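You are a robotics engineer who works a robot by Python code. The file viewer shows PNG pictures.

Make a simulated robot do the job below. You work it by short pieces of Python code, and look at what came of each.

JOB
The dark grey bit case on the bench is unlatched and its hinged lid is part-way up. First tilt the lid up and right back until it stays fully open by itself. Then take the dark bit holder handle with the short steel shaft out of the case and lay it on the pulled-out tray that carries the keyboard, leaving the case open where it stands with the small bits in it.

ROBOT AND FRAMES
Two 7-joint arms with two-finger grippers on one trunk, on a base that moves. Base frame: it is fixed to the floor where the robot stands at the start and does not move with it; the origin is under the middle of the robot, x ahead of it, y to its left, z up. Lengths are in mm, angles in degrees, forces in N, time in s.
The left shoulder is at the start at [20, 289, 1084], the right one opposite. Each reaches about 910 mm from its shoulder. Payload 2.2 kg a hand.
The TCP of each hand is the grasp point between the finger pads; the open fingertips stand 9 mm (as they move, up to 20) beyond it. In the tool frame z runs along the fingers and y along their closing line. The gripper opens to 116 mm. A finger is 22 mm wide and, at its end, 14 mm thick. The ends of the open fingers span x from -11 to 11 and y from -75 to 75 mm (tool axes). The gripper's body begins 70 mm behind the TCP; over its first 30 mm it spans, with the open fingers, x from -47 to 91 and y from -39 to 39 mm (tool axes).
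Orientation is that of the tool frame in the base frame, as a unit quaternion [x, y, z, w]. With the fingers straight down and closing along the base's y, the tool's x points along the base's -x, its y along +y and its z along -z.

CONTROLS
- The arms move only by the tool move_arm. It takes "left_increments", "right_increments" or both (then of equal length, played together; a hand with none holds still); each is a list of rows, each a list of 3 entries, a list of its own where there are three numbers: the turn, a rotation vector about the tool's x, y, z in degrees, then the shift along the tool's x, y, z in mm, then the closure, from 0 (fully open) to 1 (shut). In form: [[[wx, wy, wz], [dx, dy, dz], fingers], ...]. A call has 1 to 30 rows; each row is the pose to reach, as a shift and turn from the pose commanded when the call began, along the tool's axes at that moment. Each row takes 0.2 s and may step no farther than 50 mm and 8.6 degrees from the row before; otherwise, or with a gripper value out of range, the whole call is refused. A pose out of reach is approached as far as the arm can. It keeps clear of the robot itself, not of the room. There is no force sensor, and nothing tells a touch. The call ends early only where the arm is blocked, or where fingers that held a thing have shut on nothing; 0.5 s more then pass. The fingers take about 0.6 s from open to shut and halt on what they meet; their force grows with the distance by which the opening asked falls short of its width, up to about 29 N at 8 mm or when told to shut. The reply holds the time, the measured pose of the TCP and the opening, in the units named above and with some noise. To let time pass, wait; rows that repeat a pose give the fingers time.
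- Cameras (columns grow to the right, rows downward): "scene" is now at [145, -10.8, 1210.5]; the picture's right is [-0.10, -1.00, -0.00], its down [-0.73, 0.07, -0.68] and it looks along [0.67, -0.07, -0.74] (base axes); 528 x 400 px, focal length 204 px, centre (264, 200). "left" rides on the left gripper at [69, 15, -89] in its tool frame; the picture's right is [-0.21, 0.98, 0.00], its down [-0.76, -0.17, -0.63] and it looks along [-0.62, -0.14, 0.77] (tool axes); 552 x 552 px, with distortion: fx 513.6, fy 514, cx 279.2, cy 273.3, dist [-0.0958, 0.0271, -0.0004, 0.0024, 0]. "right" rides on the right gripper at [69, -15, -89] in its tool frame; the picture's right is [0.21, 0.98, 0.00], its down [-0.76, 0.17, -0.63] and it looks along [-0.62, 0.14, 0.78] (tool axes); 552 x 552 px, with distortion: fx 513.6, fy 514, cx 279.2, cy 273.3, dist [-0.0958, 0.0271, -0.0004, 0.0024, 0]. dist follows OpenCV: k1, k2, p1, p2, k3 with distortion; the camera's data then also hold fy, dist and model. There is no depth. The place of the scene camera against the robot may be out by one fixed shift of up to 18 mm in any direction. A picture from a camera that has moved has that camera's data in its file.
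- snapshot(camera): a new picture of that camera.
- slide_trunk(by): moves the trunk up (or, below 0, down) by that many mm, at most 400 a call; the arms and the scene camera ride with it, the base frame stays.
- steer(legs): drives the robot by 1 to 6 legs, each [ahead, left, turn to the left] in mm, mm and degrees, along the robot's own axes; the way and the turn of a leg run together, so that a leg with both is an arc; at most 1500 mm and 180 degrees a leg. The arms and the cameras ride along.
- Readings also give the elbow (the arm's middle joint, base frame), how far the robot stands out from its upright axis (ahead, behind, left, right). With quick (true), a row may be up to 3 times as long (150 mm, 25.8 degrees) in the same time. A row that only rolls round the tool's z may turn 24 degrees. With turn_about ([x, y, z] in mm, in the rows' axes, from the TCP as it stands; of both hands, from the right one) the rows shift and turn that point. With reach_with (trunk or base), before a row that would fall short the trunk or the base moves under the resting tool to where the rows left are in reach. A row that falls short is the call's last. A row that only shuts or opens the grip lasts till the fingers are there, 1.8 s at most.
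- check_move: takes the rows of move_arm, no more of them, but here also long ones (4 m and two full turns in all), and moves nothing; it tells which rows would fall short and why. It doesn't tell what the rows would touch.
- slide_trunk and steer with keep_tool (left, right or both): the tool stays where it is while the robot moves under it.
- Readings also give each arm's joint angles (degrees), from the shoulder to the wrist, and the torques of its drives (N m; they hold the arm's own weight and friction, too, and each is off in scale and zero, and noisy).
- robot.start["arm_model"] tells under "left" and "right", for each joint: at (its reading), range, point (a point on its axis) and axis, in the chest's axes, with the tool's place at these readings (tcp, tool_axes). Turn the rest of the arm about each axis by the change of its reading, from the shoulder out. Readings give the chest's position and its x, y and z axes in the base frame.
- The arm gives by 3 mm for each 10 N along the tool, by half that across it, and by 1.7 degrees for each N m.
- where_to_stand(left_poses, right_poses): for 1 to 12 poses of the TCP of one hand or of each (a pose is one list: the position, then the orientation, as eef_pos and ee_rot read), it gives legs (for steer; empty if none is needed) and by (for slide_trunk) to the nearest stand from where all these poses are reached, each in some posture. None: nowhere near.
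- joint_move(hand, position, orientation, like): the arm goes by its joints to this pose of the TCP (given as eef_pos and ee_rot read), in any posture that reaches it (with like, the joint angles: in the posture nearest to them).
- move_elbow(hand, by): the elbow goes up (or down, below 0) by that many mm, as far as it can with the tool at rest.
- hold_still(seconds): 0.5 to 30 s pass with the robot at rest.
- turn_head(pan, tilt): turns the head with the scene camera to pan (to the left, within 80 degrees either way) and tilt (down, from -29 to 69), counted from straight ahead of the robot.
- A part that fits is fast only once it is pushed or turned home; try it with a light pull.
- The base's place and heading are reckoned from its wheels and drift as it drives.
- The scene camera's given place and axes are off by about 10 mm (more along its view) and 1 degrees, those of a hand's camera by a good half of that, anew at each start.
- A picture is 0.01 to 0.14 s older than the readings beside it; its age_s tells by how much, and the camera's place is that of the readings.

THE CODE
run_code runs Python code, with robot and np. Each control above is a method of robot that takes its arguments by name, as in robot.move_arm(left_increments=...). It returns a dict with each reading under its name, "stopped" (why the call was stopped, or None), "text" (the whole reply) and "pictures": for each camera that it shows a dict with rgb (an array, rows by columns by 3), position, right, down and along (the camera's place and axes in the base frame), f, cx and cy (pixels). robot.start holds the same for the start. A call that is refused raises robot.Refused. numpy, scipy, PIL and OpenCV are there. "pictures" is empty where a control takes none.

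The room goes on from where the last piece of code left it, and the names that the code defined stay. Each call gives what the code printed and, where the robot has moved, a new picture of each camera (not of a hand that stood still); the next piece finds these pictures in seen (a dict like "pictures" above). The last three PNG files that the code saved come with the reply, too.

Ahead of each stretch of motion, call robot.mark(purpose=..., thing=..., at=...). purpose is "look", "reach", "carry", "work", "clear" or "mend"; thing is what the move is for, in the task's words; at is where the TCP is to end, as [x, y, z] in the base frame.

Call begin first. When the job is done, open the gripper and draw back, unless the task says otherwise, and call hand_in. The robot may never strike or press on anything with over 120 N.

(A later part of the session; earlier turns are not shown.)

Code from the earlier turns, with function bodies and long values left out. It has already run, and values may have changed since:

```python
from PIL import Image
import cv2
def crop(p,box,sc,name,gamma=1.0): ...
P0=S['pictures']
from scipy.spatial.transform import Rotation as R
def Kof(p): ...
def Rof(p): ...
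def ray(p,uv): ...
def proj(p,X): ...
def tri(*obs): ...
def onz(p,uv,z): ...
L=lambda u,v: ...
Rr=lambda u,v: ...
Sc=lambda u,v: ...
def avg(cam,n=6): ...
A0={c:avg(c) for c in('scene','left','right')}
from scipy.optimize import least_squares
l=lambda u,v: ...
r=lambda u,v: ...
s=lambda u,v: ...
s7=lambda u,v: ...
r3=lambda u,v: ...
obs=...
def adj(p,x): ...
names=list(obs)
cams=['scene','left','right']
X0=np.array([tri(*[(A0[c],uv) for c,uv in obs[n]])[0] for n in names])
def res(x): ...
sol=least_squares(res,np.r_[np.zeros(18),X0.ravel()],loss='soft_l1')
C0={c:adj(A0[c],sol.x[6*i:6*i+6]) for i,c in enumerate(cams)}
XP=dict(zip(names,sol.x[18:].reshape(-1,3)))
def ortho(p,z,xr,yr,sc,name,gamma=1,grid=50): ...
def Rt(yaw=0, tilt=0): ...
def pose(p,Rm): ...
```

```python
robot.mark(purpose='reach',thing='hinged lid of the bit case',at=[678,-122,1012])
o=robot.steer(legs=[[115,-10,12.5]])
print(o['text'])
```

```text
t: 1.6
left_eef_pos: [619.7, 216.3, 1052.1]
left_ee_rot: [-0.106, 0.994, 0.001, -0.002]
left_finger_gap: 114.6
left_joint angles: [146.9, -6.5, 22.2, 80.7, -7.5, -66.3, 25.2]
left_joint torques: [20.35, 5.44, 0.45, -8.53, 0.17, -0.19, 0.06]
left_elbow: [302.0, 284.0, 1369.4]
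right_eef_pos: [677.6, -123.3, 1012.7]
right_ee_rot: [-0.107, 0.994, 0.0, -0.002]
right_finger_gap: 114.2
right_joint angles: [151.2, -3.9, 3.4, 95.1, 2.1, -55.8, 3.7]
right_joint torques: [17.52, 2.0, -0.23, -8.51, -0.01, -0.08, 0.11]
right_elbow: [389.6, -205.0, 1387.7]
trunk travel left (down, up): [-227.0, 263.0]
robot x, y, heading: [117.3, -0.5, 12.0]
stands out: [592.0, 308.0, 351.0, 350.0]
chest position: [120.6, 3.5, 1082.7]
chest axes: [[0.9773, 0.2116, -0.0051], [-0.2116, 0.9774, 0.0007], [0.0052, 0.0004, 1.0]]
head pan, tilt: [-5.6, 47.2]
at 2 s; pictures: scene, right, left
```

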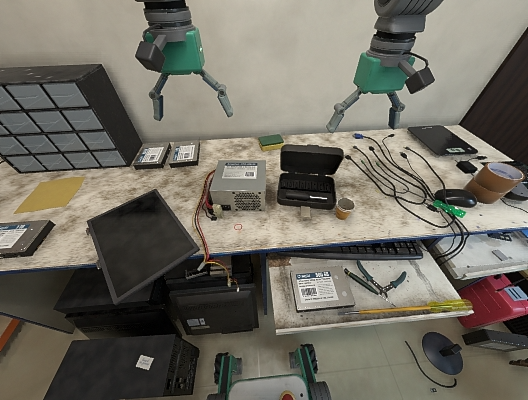

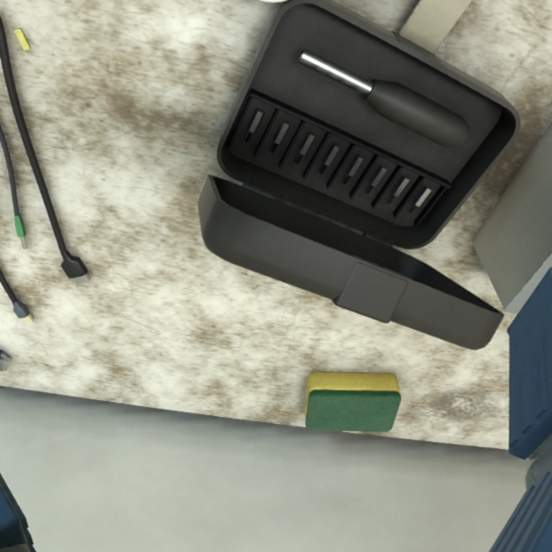

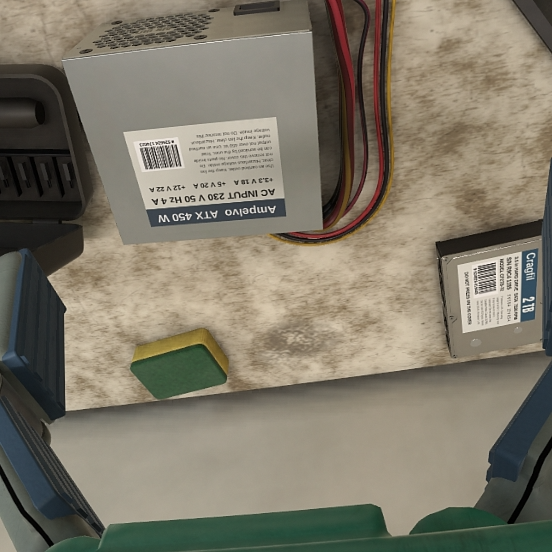

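```python
last=o
A1={c:avg(c,4) for c in('scene','left','right')}
# camera corrections in camera frame
CORR={}
for i,c in enumerate(cams):
    Rm=Rof(A0[c]); CORR[c]=np.r_[Rm.T@sol.x[6*i:6*i+3],Rm.T@sol.x[6*i+3:6*i+6]]
def cor(p,c,x=None):
    x=CORR[c] if x is None else x
    Rm=Rof(p); return adj(p,np.r_[Rm@x[:3],Rm@x[3:6]])
def rr(x0,x1,y0,y1,rad):
    o=[]
    for cx,cy,a in((x1-rad,y1-rad,0),(x0+rad,y1-rad,90),(x0+rad,y0+rad,180),(x1-rad,y0+rad,270)):
        for t in np.radians(np.linspace(a,a+90,7)): o.append((cx+rad*np.cos(t),cy+rad*np.sin(t)))
    o.append(o[0]);o=np.array(o)
    return np.concatenate([np.linspace(o[i],o[i+1],6) for i in range(len(o)-1)])
def model(H,yaw,th):
    Rz=R.from_euler('z',yaw,degrees=True)
    q=rr(-127,-2,-88.5,88.5,20)
    rim=np.c_[q,np.full(len(q),-1.)]
    Rl=R.from_euler('y',th,degrees=True)
    return [Rz.apply(a)+H for a in(rim,Rl.apply(rim+[0,0,1]),Rl.apply(rim+[0,0,24]))]
def overlay(p,curves,name,box=None,sc=2,gamma=.65):
    a=(255*(p['rgb']/255.)**gamma).astype(np.uint8)
    a=cv2.resize(a,None,fx=sc,fy=sc,interpolation=cv2.INTER_CUBIC)
    cols=[(255,0,0),(0,255,0),(0,128,255),(255,255,0),(255,0,255),(0,255,255)]
    for i,c in enumerate(curves):
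        uv=(proj(p,c)+.5)*sc-.5
        cv2.polylines(a,[np.round(uv*16).astype(np.int32)],False,cols[i%6],1,cv2.LINE_AA,4)
    im=Image.fromarray(a)
    if box: im=im.crop([b*sc for b in box])
    im.save(name)
H=np.array([786,-41,779.])
overlay(cor(A1['right'],'right'),model(H,-1.2,67)+[np.array([XP['tip'],XP['junc']])],'a.png',(180,0,552,380),3)
overlay(cor(A0['left'],'left'),model(H,-1.2,67)+[np.array([XP['tip'],XP['junc']])],'b.png',(30,120,330,420),3)
crop(A1['scene'],(250,225,490,345),6,'c.png',0.9)
```

```text
at 2 s; pictures: a.png, b.png, c.png
```

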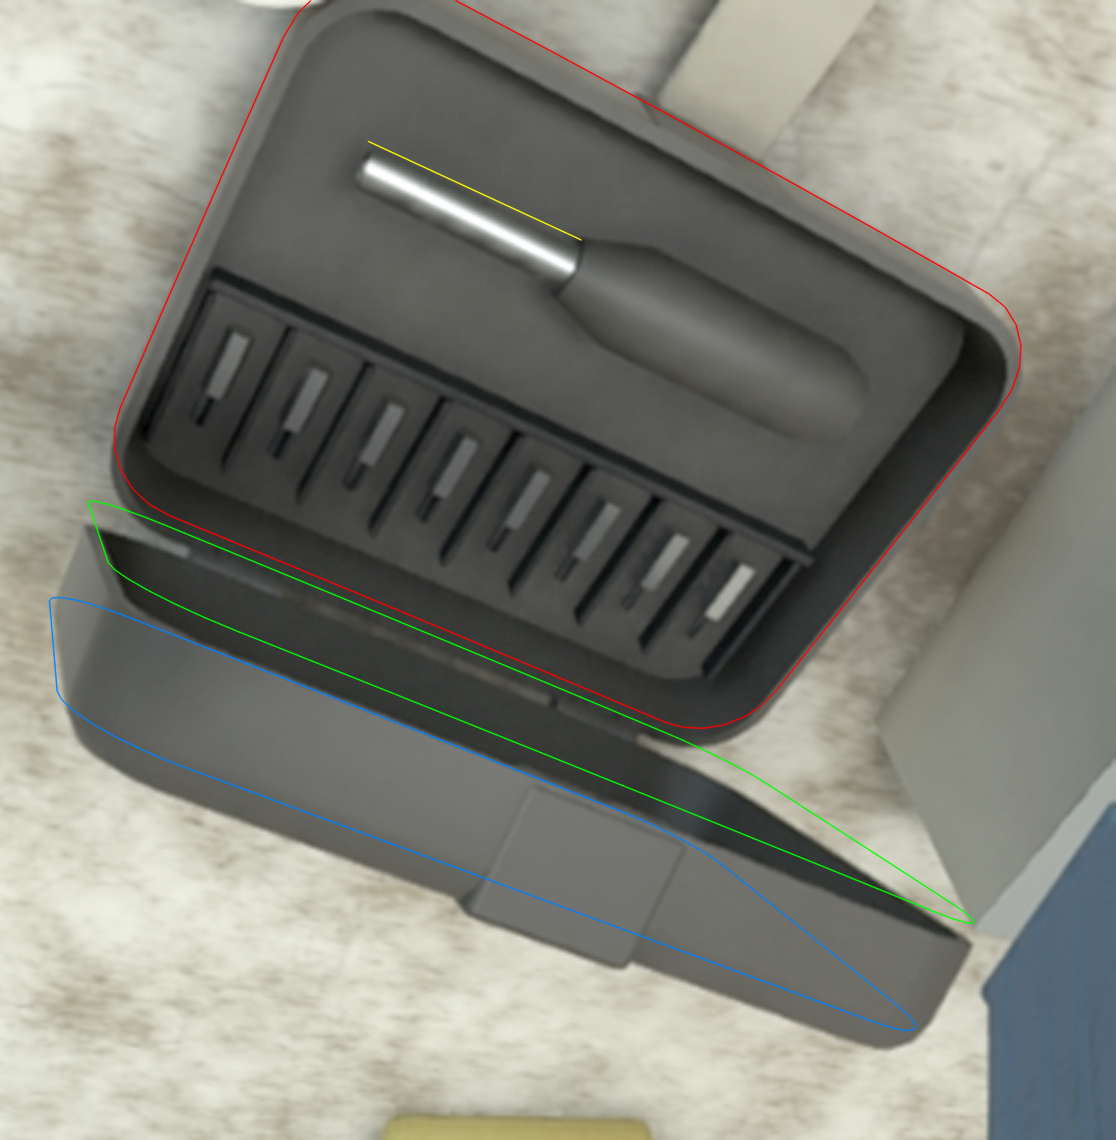

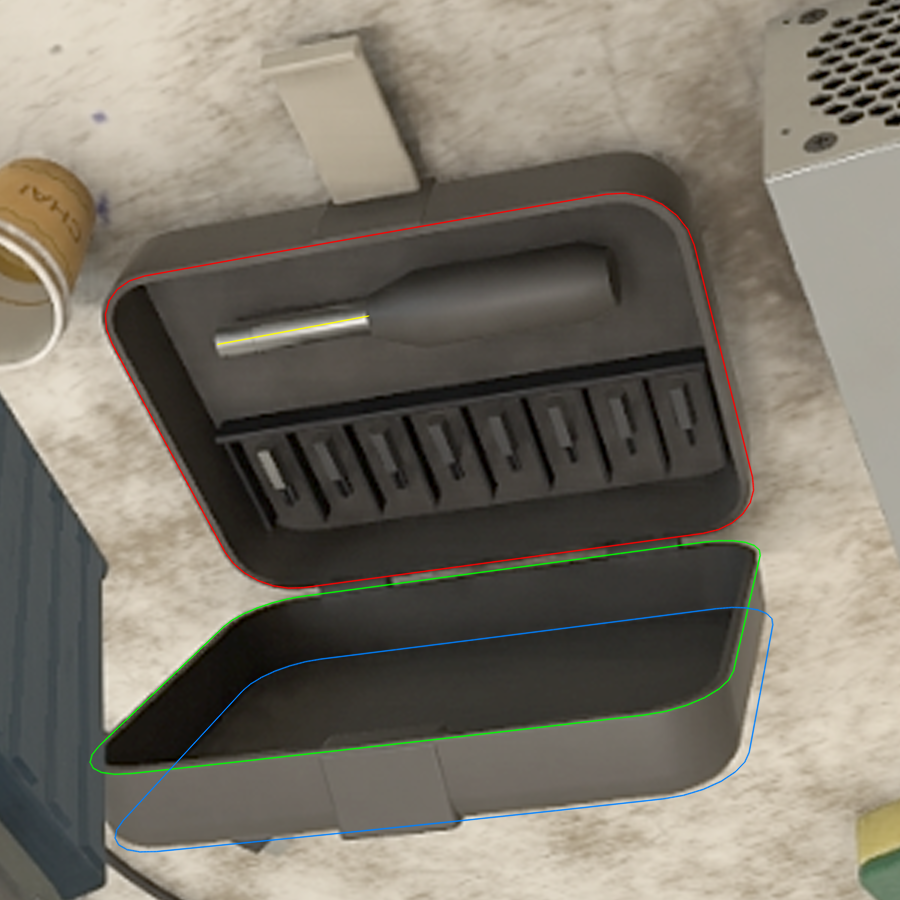

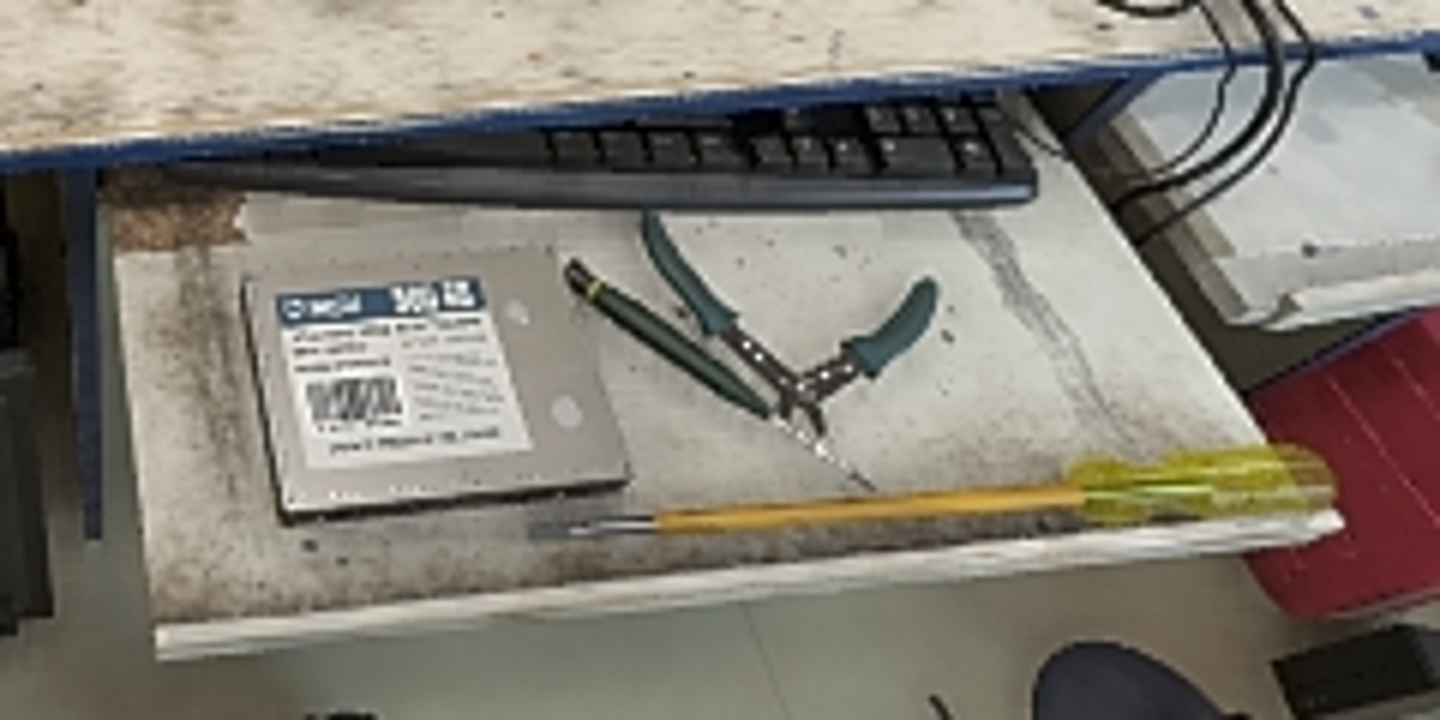

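```python
from scipy.spatial.transform import Slerp
from scipy.interpolate import PchipInterpolator
def meas(n=5):
    os_=[robot.snapshot(camera='right') for i in range(n)]
    return os_
print(robot.snapshot(camera='right').keys())
cmd={'p':np.array(last['right_eef_pos'],float),'R':R.from_quat(last['right_ee_rot']),'g':0.0}
def rows_of(path):
    Ri=cmd['R'].inv()
    return [[list(map(float,np.degrees((Ri*Rm).as_rotvec()))),list(map(float,Ri.apply(np.array(p)-cmd['p']))),float(g)] for p,Rm,g in path]
def run(path,show=True):
    global last
    o=robot.move_arm(right_increments=rows_of(path)); last=o
    if o['stopped']:
        print('STOPPED',o['stopped']); cmd.update(p=np.array(o['right_eef_pos'],float),R=R.from_quat(o['right_ee_rot']))
    else: cmd.update(p=np.array(path[-1][0],float),R=path[-1][1],g=path[-1][2])
    if show:
        print('t',o['t'],'pos',o['right_eef_pos'],'cmd',cmd['p'],'rot err',np.degrees((R.from_quat(o['right_ee_rot'])*cmd['R'].inv()).as_rotvec()),'gap',o['right_finger_gap'])
        print('q',o['right_joint angles'],'tau',o['right_joint torques'],'elbow',o['right_elbow'])
    return o
ease=lambda t:t*t*(3-2*t)
def line(p1,R1,g1,n,gfrac=1.0):
    sl=Slerp([0,1],R.concatenate([cmd['R'],R1]));out=[]
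    for i in range(1,n+1):
        t=i/n;e=.4*t+.6*ease(t)
        out.append((cmd['p']+(np.array(p1)-cmd['p'])*e,sl(min(e,1)),cmd['g']+(g1-cmd['g'])*min(1,t/gfrac)))
    return out
RG=Rt(-91.2)
path=line([692,-39,895],RG,0.70,17,0.45)
rim=lambda th:np.array([791-127*np.cos(np.radians(th)),-40,779+127*np.sin(np.radians(th))])
print(robot.check_move(right_increments=rows_of(path+[(rim(t)-[31,0,2],RG,.7) for t in(80,95,110,125,135)]))['text'])
robot.mark(purpose='reach',thing='hinged lid of the bit case',at=[692,-39,895])
o=run(path)
```

```text
dict_keys(['stopped', 'text', 'taken', 'pictures'])
every row is in reach
t 6.0 pos [691.2, -38.8, 896.3] cmd [692. -39. 895.] rot err [-0.2  0.   0.1] gap 33.5
q [136.2, -13.4, 5.4, 88.8, 7.7, -46.1, 111.3] tau [20.11, 3.27, -0.84, -7.35, 0.05, -0.01, 0.1] elbow [438.7, -134.8, 1318.7]
at 6 s; pictures: scene, right
```

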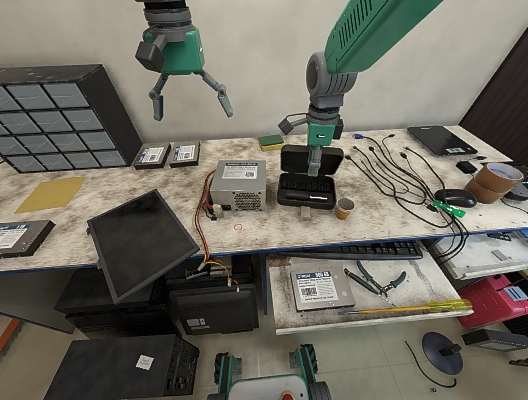

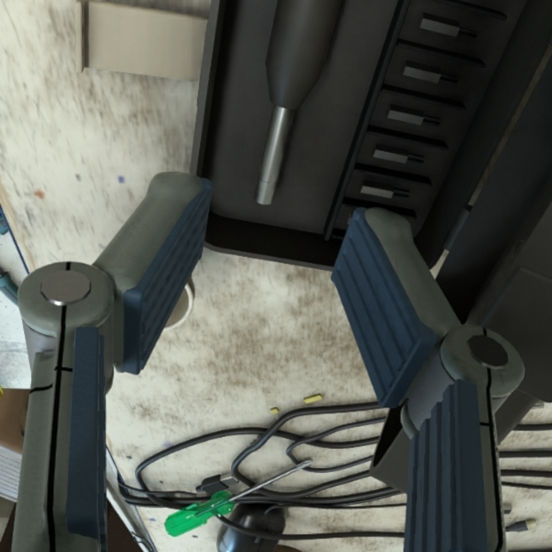

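```python
A2={c:avg(c,4) for c in('scene','left','right')}; M2=last
crop(A2['right'],(130,0,552,300),3,'a.png',0.55)
crop(A2['right'],(0,150,276,430),4,'b.png',0.6)
crop(A2['right'],(300,170,552,500),4,'c.png',0.55)
def plane_img(p,z,xr,yr,sc):
    xs=xr[1]-np.arange(int((xr[1]-xr[0])*sc))/sc; ys=yr[1]-np.arange(int((yr[1]-yr[0])*sc))/sc
    Xg,Yg=np.meshgrid(xs,ys,indexing='ij')
    c=(np.stack([Xg,Yg,np.full_like(Xg,z)],-1)-p['position'])@Rof(p)
    x=c[...,0]/c[...,2];y=c[...,1]/c[...,2];d=p.get('dist',np.zeros(5));r2=x*x+y*y
    k=1+d[0]*r2+d[1]*r2*r2
    xd=x*k+2*d[2]*x*y+d[3]*(r2+2*x*x); yd=y*k+d[2]*(r2+2*y*y)+2*d[3]*x*y
    U=(p['f']*xd+p['cx']).astype(np.float32);V=(p.get('fy',p['f'])*yd+p['cy']).astype(np.float32)
    U[c[...,2]<=0]=-10
    g=cv2.cvtColor(p['rgb'],cv2.COLOR_RGB2GRAY).astype(np.float32)
    return cv2.remap(g,U,V,cv2.INTER_CUBIC),U,V
def match_plane(p,q,z,xr,yr,sc=1.5,w=18,srch=22,thr=.8,minv=70,step=24):
    a,Ua,Va=plane_img(p,z,xr,yr,sc);b,Ub,Vb=plane_img(q,z,xr,yr,sc);out=[]
    hp=lambda im:cv2.GaussianBlur(im,(0,0),1)-cv2.GaussianBlur(im,(0,0),5)
    ah,bh=hp(a),hp(b);m=w+srch
    for i in range(m,a.shape[0]-m,step):
        for j in range(m,a.shape[1]-m,step):
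            if a[i-w-4:i+w+5,j-w-4:j+w+5].min()<minv: continue
            c=cv2.matchTemplate(bh[i-m:i+m+1,j-m:j+m+1],ah[i-w:i+w+1,j-w:j+w+1],cv2.TM_CCOEFF_NORMED)
            k,l_=np.unravel_index(c.argmax(),c.shape)
            if c[k,l_]<thr or not(0<k<2*srch and 0<l_<2*srch): continue
            dk=.5*(c[k-1,l_]-c[k+1,l_])/(c[k-1,l_]-2*c[k,l_]+c[k+1,l_]);dl=.5*(c[k,l_-1]-c[k,l_+1])/(c[k,l_-1]-2*c[k,l_]+c[k,l_+1])
            ii=i+k-srch;jj=j+l_-srch
            if b[ii-w:ii+w+1,jj-w:jj+w+1].min()<minv: continue
            f=lambda M:float(cv2.getRectSubPix(M,(1,1),(float(jj+dl),float(ii+dk)))[0,0])
            out.append(((Ua[i,j],Va[i,j]),(f(Ub),f(Vb))))
    return np.array(out,float)
V={0:A0['right'],1:A1['right'],2:A2['right']}
MM={}
for i,j in((0,1),(0,2),(1,2)):
    MM[i,j]=match_plane(cor(V[i],'right'),cor(V[j],'right'),750,(520,1100),(-400,120)); print(i,j,len(MM[i,j]))
```

```text
0 1 216
0 2 67
1 2 10
at 6 s; pictures: a.png, b.png, c.png
```

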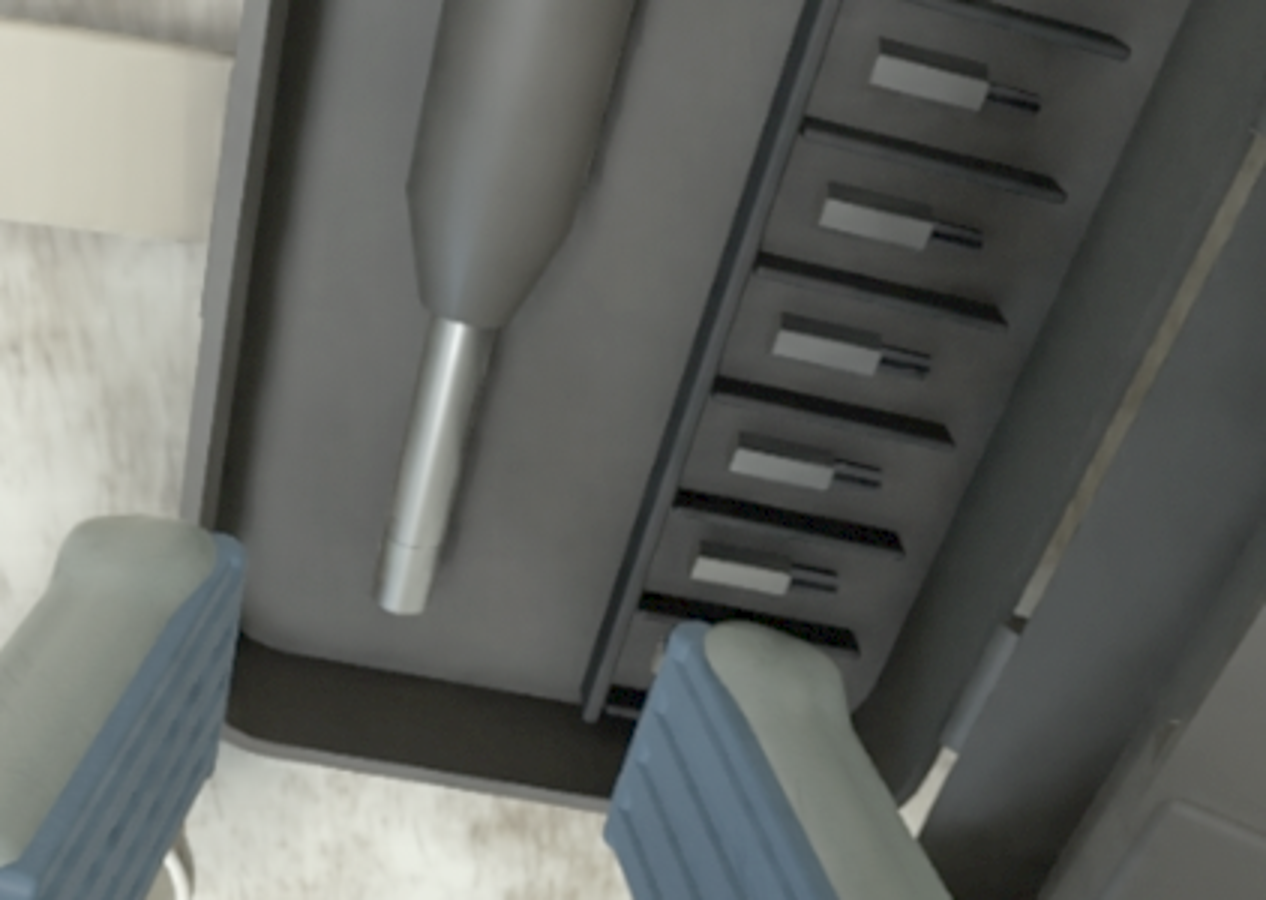

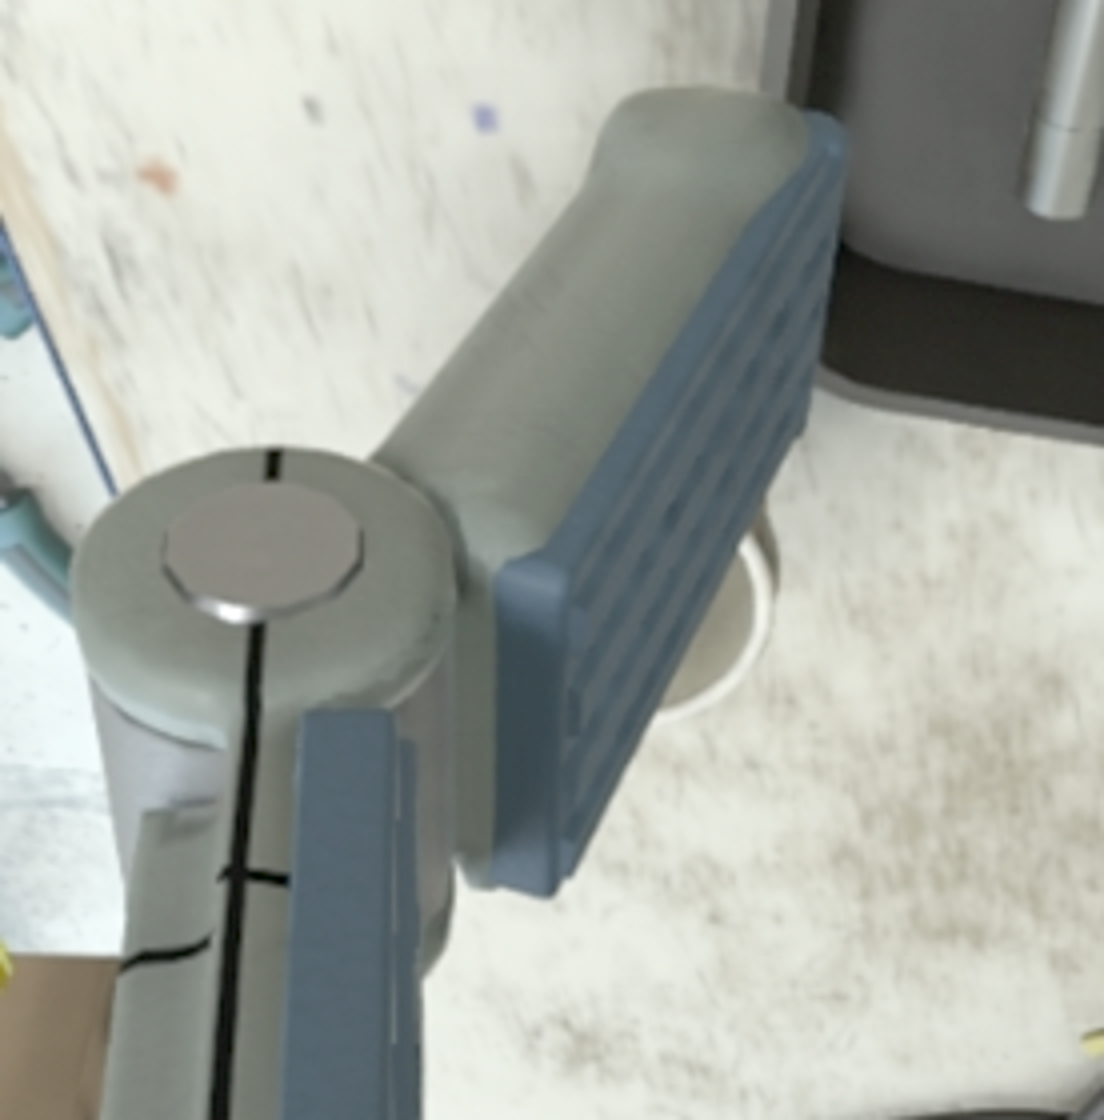

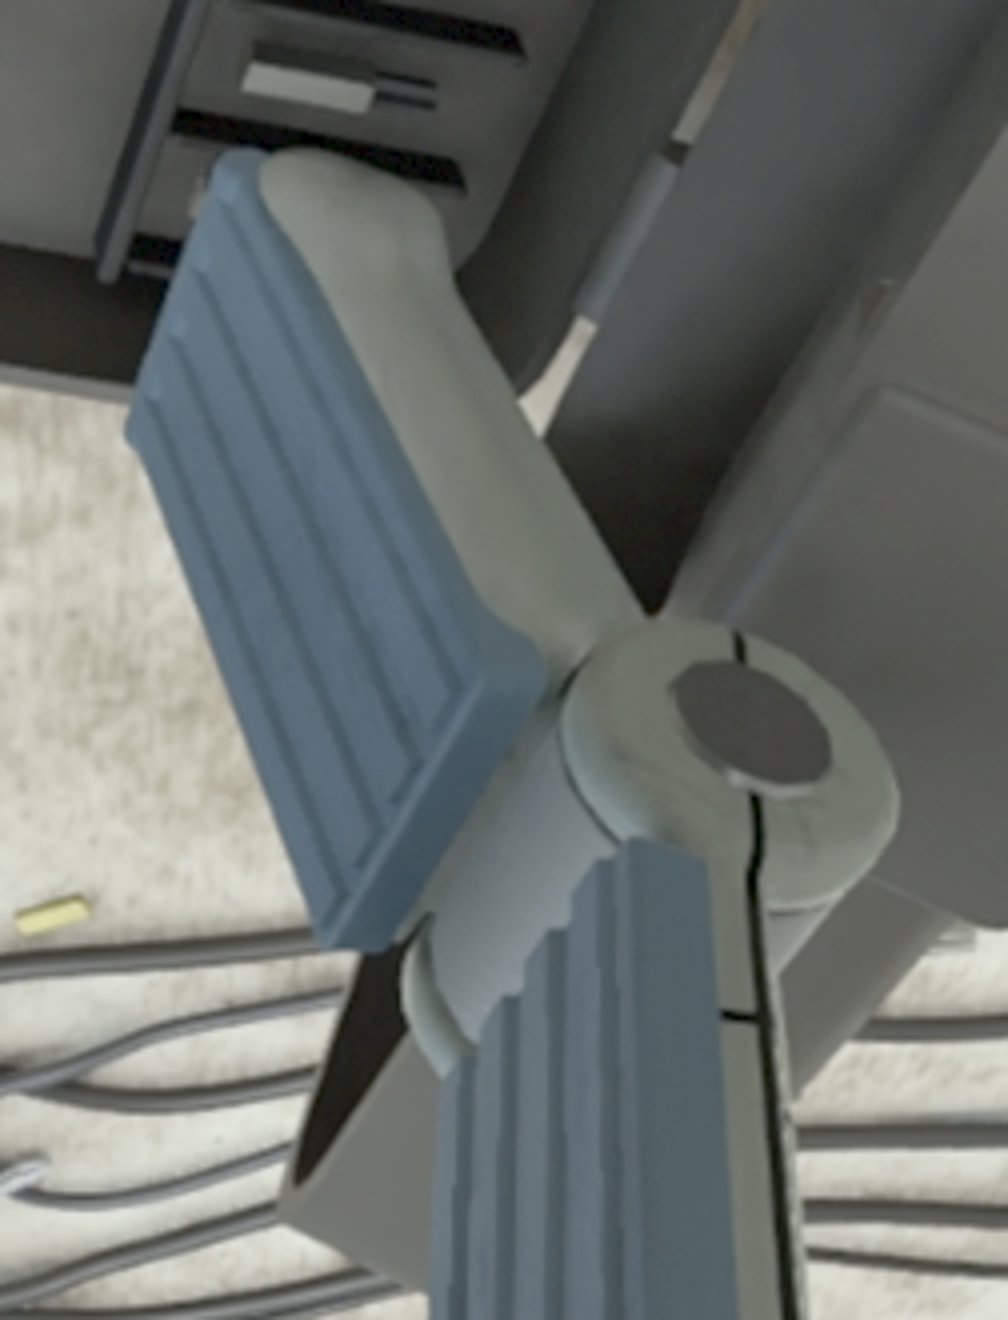

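```python
VW={'r0':(A0['right'],'right',0),'l0':(A0['left'],'left',0),'r1':(A1['right'],'right',1),'l1':(A1['left'],'left',1),'r2':(A2['right'],'right',1)}
PM={}
def addm(a,b):
    m=match_plane(cor(VW[a][0],VW[a][1]),cor(VW[b][0],VW[b][1]),750,(500,1100),(-400,350),thr=.85)
    if len(m):
        X=np.array([onz(cor(VW[a][0],VW[a][1]),u,750) for u in m[:,0]])
        d=X[:,0]*.976+X[:,1]*.216
        ok=(d>520)&(d<1040)&~((X[:,0]>590)&(X[:,0]<900)&(X[:,1]>-135)&(X[:,1]<300))
        m=m[ok]
    if len(m)>50: m=m[np.linspace(0,len(m)-1,50).astype(int)]
    if len(m): PM[a,b]=m
    print(a,b,len(m))
for a,b in(('r0','r1'),('r0','r2'),('r1','r2'),('l0','r0'),('l0','r1'),('l0','r2'),('l0','l1'),('l1','r1')): addm(a,b)
l=lambda u,v:('l0',(u/4-.5,110+v/4-.5)); r=lambda u,v:('r0',(300+u/4-.5,160+v/4-.5))
r1=lambda u,v:('r1',(180+u/3-.5,v/3-.5)); r2=lambda u,v:('r2',(130+u/3-.5,v/3-.5)); l6=lambda u,v:('l0',(60+u/6-.5,160+v/6-.5))
OB={'tip':[l(410,499),r(412,431),r1(364,167),r2(402,601)],'junc':[l(612,463),r(634,469),r1(573,270),r2(464,330)],
'h1':[l(545,829),r(272,772),r1(186,553),r2(952,750)],'h2':[l(640,816),r(375,790),r2(1020,617)],
'h3':[l(930,776),r(660,833),r1(551,700)],'h4':[l(1028,764),r(757,848),r1(640,737)],
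'tab2':[l(578,1158),r(660,1240),r1(467,912)],'tab3':[l(735,1138),r(812,1257),r1(627,968)],'tab1':[l(550,1048),r(703,1127),r1(533,790)],
'tab4':[l(700,1030),r1(687,845),r2(1172,803)],
'div':[l6(255,640),r1(212,284),r2(591,720)],
'bit2':[l6(497,722),r1(290,431),r2(787,585)],'bit3':[l6(609,707),r1(366,460),r2(832,479)],'bit4':[l6(723,689),r1(440,491),r2(878,363)],'bit5':[l6(838,672),r1(512,521),r2(930,235)],'bit6':[l6(955,654),r1(581,552),r2(986,97)]}
# finger points in view r2: (uv, sign x, sign y, index)
FP=[((211,183.3),1,-1,0),((355,210.3),1,1,0),((200.3,258.3),-1,-1,0),((331,278.3),-1,1,0),
((141,294.5),1,-1,1),((421.3,339.5),1,1,1),((138.5,372.8),-1,-1,1),((380,405.8),-1,1,1),((65,285.8),1,-1,2),((487.5,350),1,1,2)]
Tp=np.array(M2['right_eef_pos']);TR=R.from_quat(M2['right_ee_rot'])
camT=dict(A2['right']);camT['position']=TR.inv().apply(camT['position']-Tp)
for k in('right','down','along'): camT[k]=TR.inv().apply(camT[k])
print({k:camT[k].round(3).tolist() for k in('position','right','down','along')})
def onzs(p,uv,z):
    n=cv2.undistortPoints(np.array(uv,float).reshape(-1,1,2),Kof(p),np.array(p.get('dist',np.zeros(5)),float))[:,0]
    v=np.c_[n,np.ones(len(n))]@Rof(p).T; return p['position']+v*((z-p['position'][2])/v[:,2])[:,None]
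def BA():
    vn=list(VW);on=list(OB);nv=len(vn)
    def views(x):
        C={}
        for i,v in enumerate(vn):
            p,c,st=VW[v]; q=cor(p,c,x[0:6] if c=='right' else x[6:12]); q=adj(q,x[25+6*i:31+6*i])
            if st==0:
                Rz=R.from_euler('z',x[14],degrees=True); q=adj(q,np.r_[Rz.apply(q['position'])-q['position']+[x[12],x[13],0],0,0,x[14]])
            C[v]=q
        return C
    def res(x):
        C=views(x);X=x[25+6*nv:].reshape(-1,3);o=[]
        for (a,b),m in PM.items(): o.append(((proj(C[b],onzs(C[a],m[:,0],x[15]))-m[:,1])/.4).ravel())
        for n,Xi in zip(on,X):
            for v,uv in OB[n]: o.append((proj(C[v],Xi)[0]-uv)/1.0)
        ct=cor(camT,'right',x[:6]);F=x[16:25].reshape(3,3)
        for uv,sx,sy,k in FP: o.append((proj(ct,F[k]*[sx,sy,1])[0]-uv)/1.5)
        o.append((F[0]-[10.7,16.9,18])/[1,.6,2]);o.append((F[1,:1]-10.7)/1)
        o.append(x[:12]/np.array([3,3,3,.4,.4,.4]*2));o.append(x[12:15]/[5,5,.5])
        o.append(x[25:25+6*nv]/np.tile([.5,.5,.5,.1,.1,.1],nv))
        return np.concatenate(o)
    x0=np.r_[np.zeros(15),750,11,17,18,11,17,-20,11,27,-25,np.zeros(6*nv),np.array([tri(*[(VW[v][0],uv) for v,uv in OB[n]])[0] for n in on]).ravel()]
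    s_=least_squares(res,x0,loss='cauchy',f_scale=2,x_scale='jac') if False else least_squares(res,least_squares(res,x0,loss='soft_l1',x_scale='jac',max_nfev=40).x,loss='cauchy',f_scale=1.5,x_scale='jac',max_nfev=40)
    x=s_.x;sd=np.sqrt(np.diag(np.linalg.pinv(s_.jac.T@s_.jac)))
    print('cost',s_.cost,len(s_.fun),'med',np.median(abs(s_.fun)))
    print('R',x[:6].round(2).tolist(),sd[:6].round(2).tolist());print('L',x[6:12].round(2).tolist());print('odo',x[12:15].round(2).tolist(),'z',x[15],sd[15]);print('F',x[16:25]);print(x[25:25+6*nv].reshape(-1,6).round(2).tolist())
    XX=dict(zip(on,x[25+6*nv:].reshape(-1,3)))
    for n in on: print(n,XX[n])
    return x,views(x),XX
xb,CV,XB=BA()
```

```text
r0 r1 50
r0 r2 50
r1 r2 10
l0 r0 50
l0 r1 50
l0 r2 3
l0 l1 50
l1 r1 50
{'position': [67.851, -15.549, -89.893], 'right': [0.216, 0.976, -0.001], 'down': [-0.757, 0.166, -0.632], 'along': [-0.617, 0.137, 0.775]}
cost 48.22442452896957 797 med 0.14760301846064294
R [2.22, -6.11, 4.22, -0.71, -0.42, 0.31] [0.35, 1.27, 2.15, 0.07, 0.16, 0.17]
L [-1.46, 0.01, -4.94, -0.34, -0.13, -0.61]
odo [2.15, 1.18, -0.07] z 748.8345707552145 2.253282982589679
F [ 10.7  16.8  17.3  10.3  24.4 -20.8  11.6  36.2 -22.8]
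[[0.23, -0.18, 0.46, -0.01, -0.05, -0.08], [-0.2, 0.2, -0.38, 0.02, 0.03, 0.0], [0.15, -0.0, -0.45, -0.03, 0.02, -0.02], [0.2, -0.19, 0.52, -0.03, -0.06, 0.01], [-0.52, 0.18, -0.05, -0.01, -0.01, 0.01]]
tip [ 695.1 -100.3  764.9]
junc [695.5 -50.3 766.1]
h1 [ 787.7 -102.3  779.3]
h2 [788.5 -76.5 778.7]
h3 [790.4  -2.6 778.2]
h4 [789.7  22.5 780.1]
tab2 [760.6 -54.2 906.9]
tab3 [761.4 -22.4 906.5]
tab1 [739.1 -52.9 897.4]
tab4 [739.1 -23.2 898.5]
div [ 731.9 -119.3  762.5]
bit2 [758.2 -88.6 759.1]
bit3 [758.9 -68.8 758.7]
bit4 [759.1 -48.8 758.8]
bit5 [759.6 -28.7 759. ]
bit6 [760.   -9.  759.2]
at 6 s; pictures: none, as the robot has not moved
```

```python
CORR['right']=xb[:6].copy();CORR['left']=xb[6:12].copy()
c2=CV['r2']
for nm,uv,z in [('in rim',(272,0),778),('in rim',(234,280),778),('in rim',(201,515),778),('out rim',(244,0),778),('out rim',(181,510),778),('floor edge',(290,0),752),('floor edge',(218,520),752),
 ('hL',(444,0),765),('hR',(636,0),765),('hL',(406,187),765),('hR',(577,218),765),('shL',(432,320),765),('shR',(497,332),765),('shL',(378,598),765),('shR',(425,606),765),
 ('div',(805,0),752),('div',(582,700),752),('side',(300,761),778),('side',(600,811),778)]:
    print(nm,onz(c2,r2(*uv)[1],z))
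for nm,uv in[('butt',(1040,256)),('butt',(1058,366)),('wide',(970,243)),('wide',(1000,392)),('sh',(648,298)),('sh',(680,455))]: print(nm,onz(CV['l0'],l6(*uv)[1],765))
ct=cor(camT,'right')
def onx(p,uv,x):
    o,v=ray(p,uv);return o+v*(x-o[0])/v[0]
for uv in[(700,87),(640,92),(605,125),(590,180),(480,322),(372,460),(72,590)]:
    print('fingerL',[onx(ct,(uv[0]/4-.5,150+uv[1]/4-.5),xx) for xx in (7,10)])
for uv in[(320,148),(420,190),(443,230),(456,280),(552,450),(648,612),(898,810)]:
    print('fingerR',[onx(ct,(300+uv[0]/4-.5,170+uv[1]/4-.5),xx) for xx in (8,10)])
H=np.array([789.5,-40,779.]);YAW=-1.1
overlay(CV['r1'],model(H,YAW,67),'a.png',(180,0,552,380),3)
overlay(CV['r2'],model(H,YAW,67)[:1]+[c[c[:,1]<-10] for c in model(H,YAW,67)[1:]],'b.png',None,2)
```

```text
in rim [664.6 -11.6 778. ]
in rim [663.9 -47.  778. ]
in rim [662.9 -83.1 778. ]
out rim [661.3 -12.2 778. ]
out rim [659.9 -82.8 778. ]
floor edge [665.2 -16.8 752. ]
floor edge [663.8 -98.4 752. ]
hL [685.3 -10.5 765. ]
hR [709.3  -5.8 765. ]
hL [684.7 -34.8 765. ]
hR [708.6 -34.6 765. ]
shL [691.6 -52.8 765. ]
shR [701.2 -52.8 765. ]
shL [ 691.5 -100.4  765. ]
shR [ 699.3 -100.5  765. ]
div [733.7  -3.5 752. ]
div [ 732.  -122.8  752. ]
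side [ 683.1 -125.8  778. ]
side [ 734.4 -126.8  778. ]
butt [687.2  25.8 765. ]
butt [706.1  23.4 765. ]
wide [683.   16.5 765. ]
wide [708.8  13.7 765. ]
sh [682.  -32.4 765. ]
sh [709.8 -37.2 765. ]
fingerL [array([  7. , -26.1,  26.2]), array([ 10. , -25.5,  21. ])]
fingerL [array([  7. , -29.4,  24.4]), array([ 10. , -28.7,  19.3])]
fingerL [array([  7. , -30.6,  20.1]), array([ 10. , -29.8,  15.2])]
fingerL [array([  7. , -30.3,  14.2]), array([ 10. , -29.5,   9.6])]
fingerL [array([  7. , -32.9,  -0.1]), array([ 10., -32.,  -4.])]
fingerL [array([  7. , -35. , -11.5]), array([ 10. , -34. , -14.9])]
fingerL [array([  7. , -44.4, -22.4]), array([ 10. , -43. , -25.3])]
fingerR [array([ 8. , 24.8, 25.6]), array([10. , 23.5, 22.1])]
fingerR [array([ 8. , 30.8, 22.8]), array([10. , 29.4, 19.4])]
fingerR [array([ 8. , 31.5, 18.7]), array([10. , 30. , 15.5])]
fingerR [array([ 8. , 31.2, 13.6]), array([10. , 29.8, 10.5])]
fingerR [array([ 8. , 33.6, -1. ]), array([10. , 32.1, -3.6])]
fingerR [array([  8. ,  35.8, -12.6]), array([ 10. ,  34.2, -14.8])]
fingerR [array([  8. ,  45.3, -23.5]), array([ 10. ,  43.4, -25.4])]
at 6 s; pictures: a.png, b.png
```

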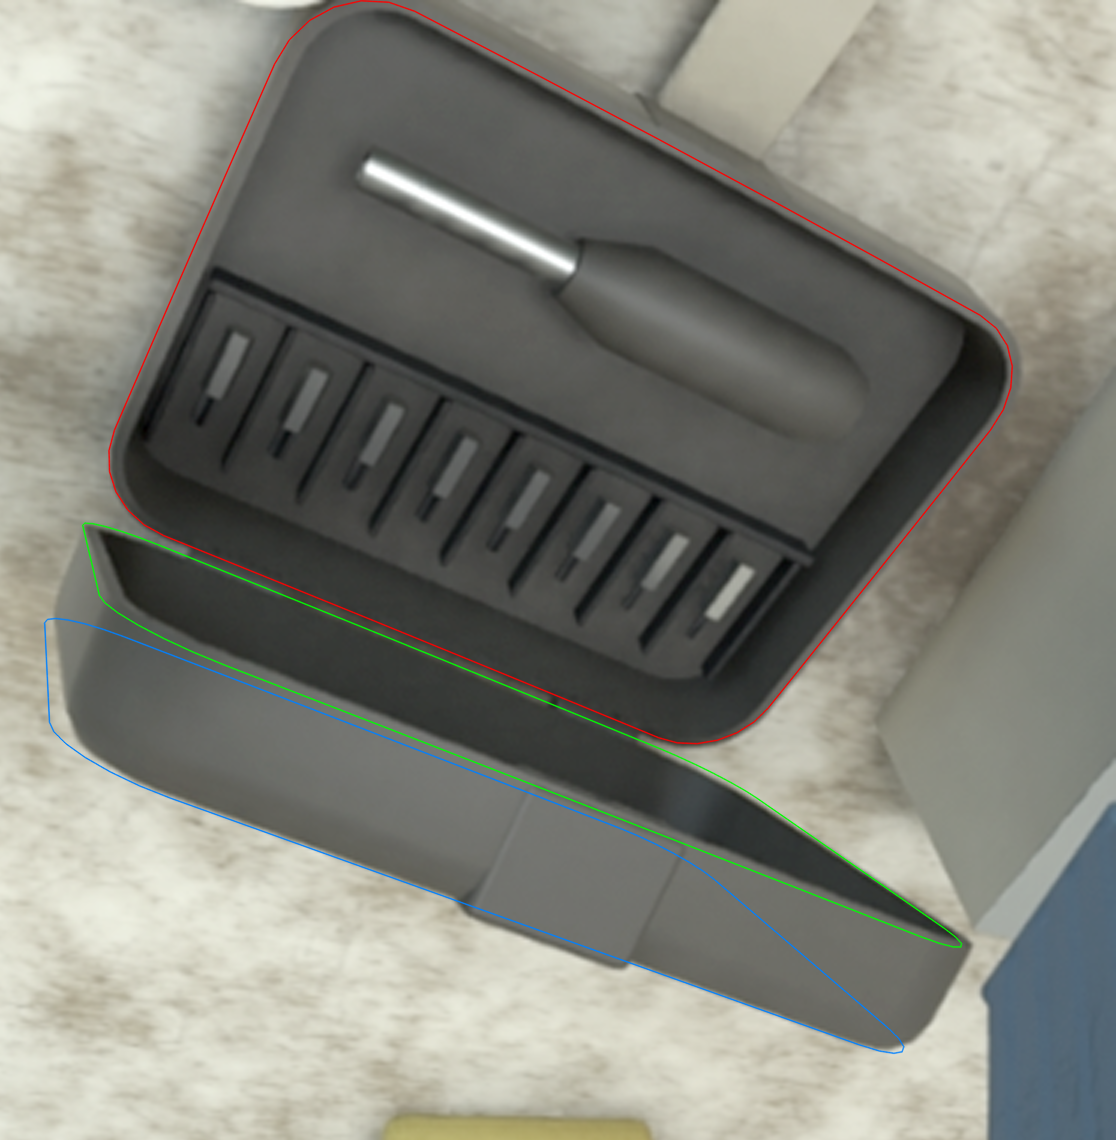

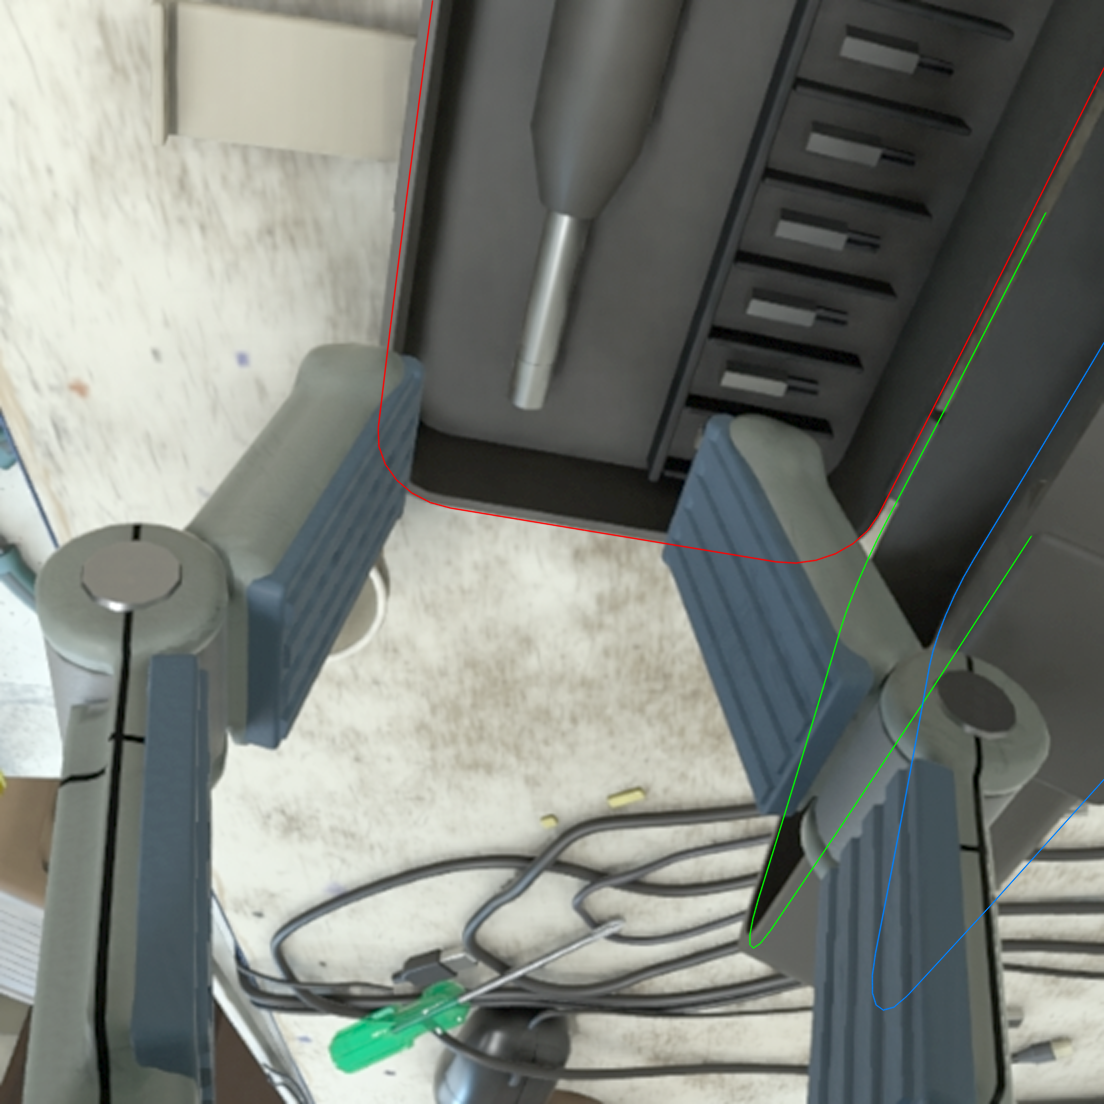

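```python
def model(H,yaw,th):
    Rz=R.from_euler('z',yaw,degrees=True)
    q=rr(-128.7,-2,-88.5,89,20)
    rim=np.c_[q,np.full(len(q),-1.)]
    Rl=R.from_euler('y',th,degrees=True)
    return [Rz.apply(a)+H for a in(rim,Rl.apply(rim+[0,0,1]),Rl.apply(rim+[0,0,23]))]
def tcp_lid(th):
    t=np.radians(th)
    return H+R.from_euler('z',YAW,degrees=True).apply([-127*np.cos(t)-33.5,0,127*np.sin(t)+2])
def push(th0,th1,n):
    return [(tcp_lid(th0+(th1-th0)*(.5*i/n+.5*ease(i/n))),RG,.7) for i in range(1,n+1)]
print(tcp_lid(60),tcp_lid(97))
robot.mark(purpose='work',thing='hinged lid of the bit case',at=list(map(float,tcp_lid(97))))
o=run(push(61,97,13))
def lidview(ths):
    A={c:avg(c,3) for c in('scene','left','right')}
    cs=[model(H,YAW,90)[0]]+[(lambda c:c[c[:,1]<-15])(model(H,YAW,t)[1]) for t in ths]
    overlay(cor(A['right'],'right'),cs,'a.png',None,2)
    a=np.hstack([A2['left']['rgb'][40:300,:130],A['left']['rgb'][40:300,:130]]);crop(a,(0,0,260,260),3,'b.png',.6)
    a=np.hstack([A2['scene']['rgb'][125:230,265:365],A['scene']['rgb'][125:230,265:365]]);crop(a,(0,0,200,105),6,'c.png',.6)
    g=lambda p,b:cv2.cvtColor(p['rgb'],cv2.COLOR_RGB2GRAY).astype(np.float32)[b[1]:b[3],b[0]:b[2]]
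    for nm,c,b in(('front corner','left',(2,52,60,95)),('handle','left',(2,92,55,135)),('bits','left',(2,145,60,205)),('latch','scene',(295,203,318,224))):
        try: print(nm,cv2.findTransformECC(g(A2[c],b),g(A[c],b),np.eye(2,3,dtype=np.float32),cv2.MOTION_TRANSLATION)[1][:,2].round(2).tolist())
        except Exception as e: print(nm,'fail')
    return A
A3=lidview([97])
```

```text
[692.5 -38.1 891. ] [771.5 -39.7 907.1]
t 8.9 pos [770.4, -39.7, 910.3] cmd [771.5 -39.7 907.1] rot err [-0.2  0.1  0.1] gap 33.5
q [126.5, -11.2, 1.4, 67.6, 6.2, -58.3, 110.0] tau [23.47, 2.68, -0.83, -7.99, 0.01, 0.13, 0.11] elbow [481.1, -139.4, 1271.9]
front corner [0.009999999776482582, -0.23000000417232513]
handle [0.14000000059604645, 0.7900000214576721]
bits [0.2199999988079071, -0.3799999952316284]
latch [0.009999999776482582, 0.07000000029802322]
at 9 s; pictures: scene, right, a.png, b.png, c.png
```

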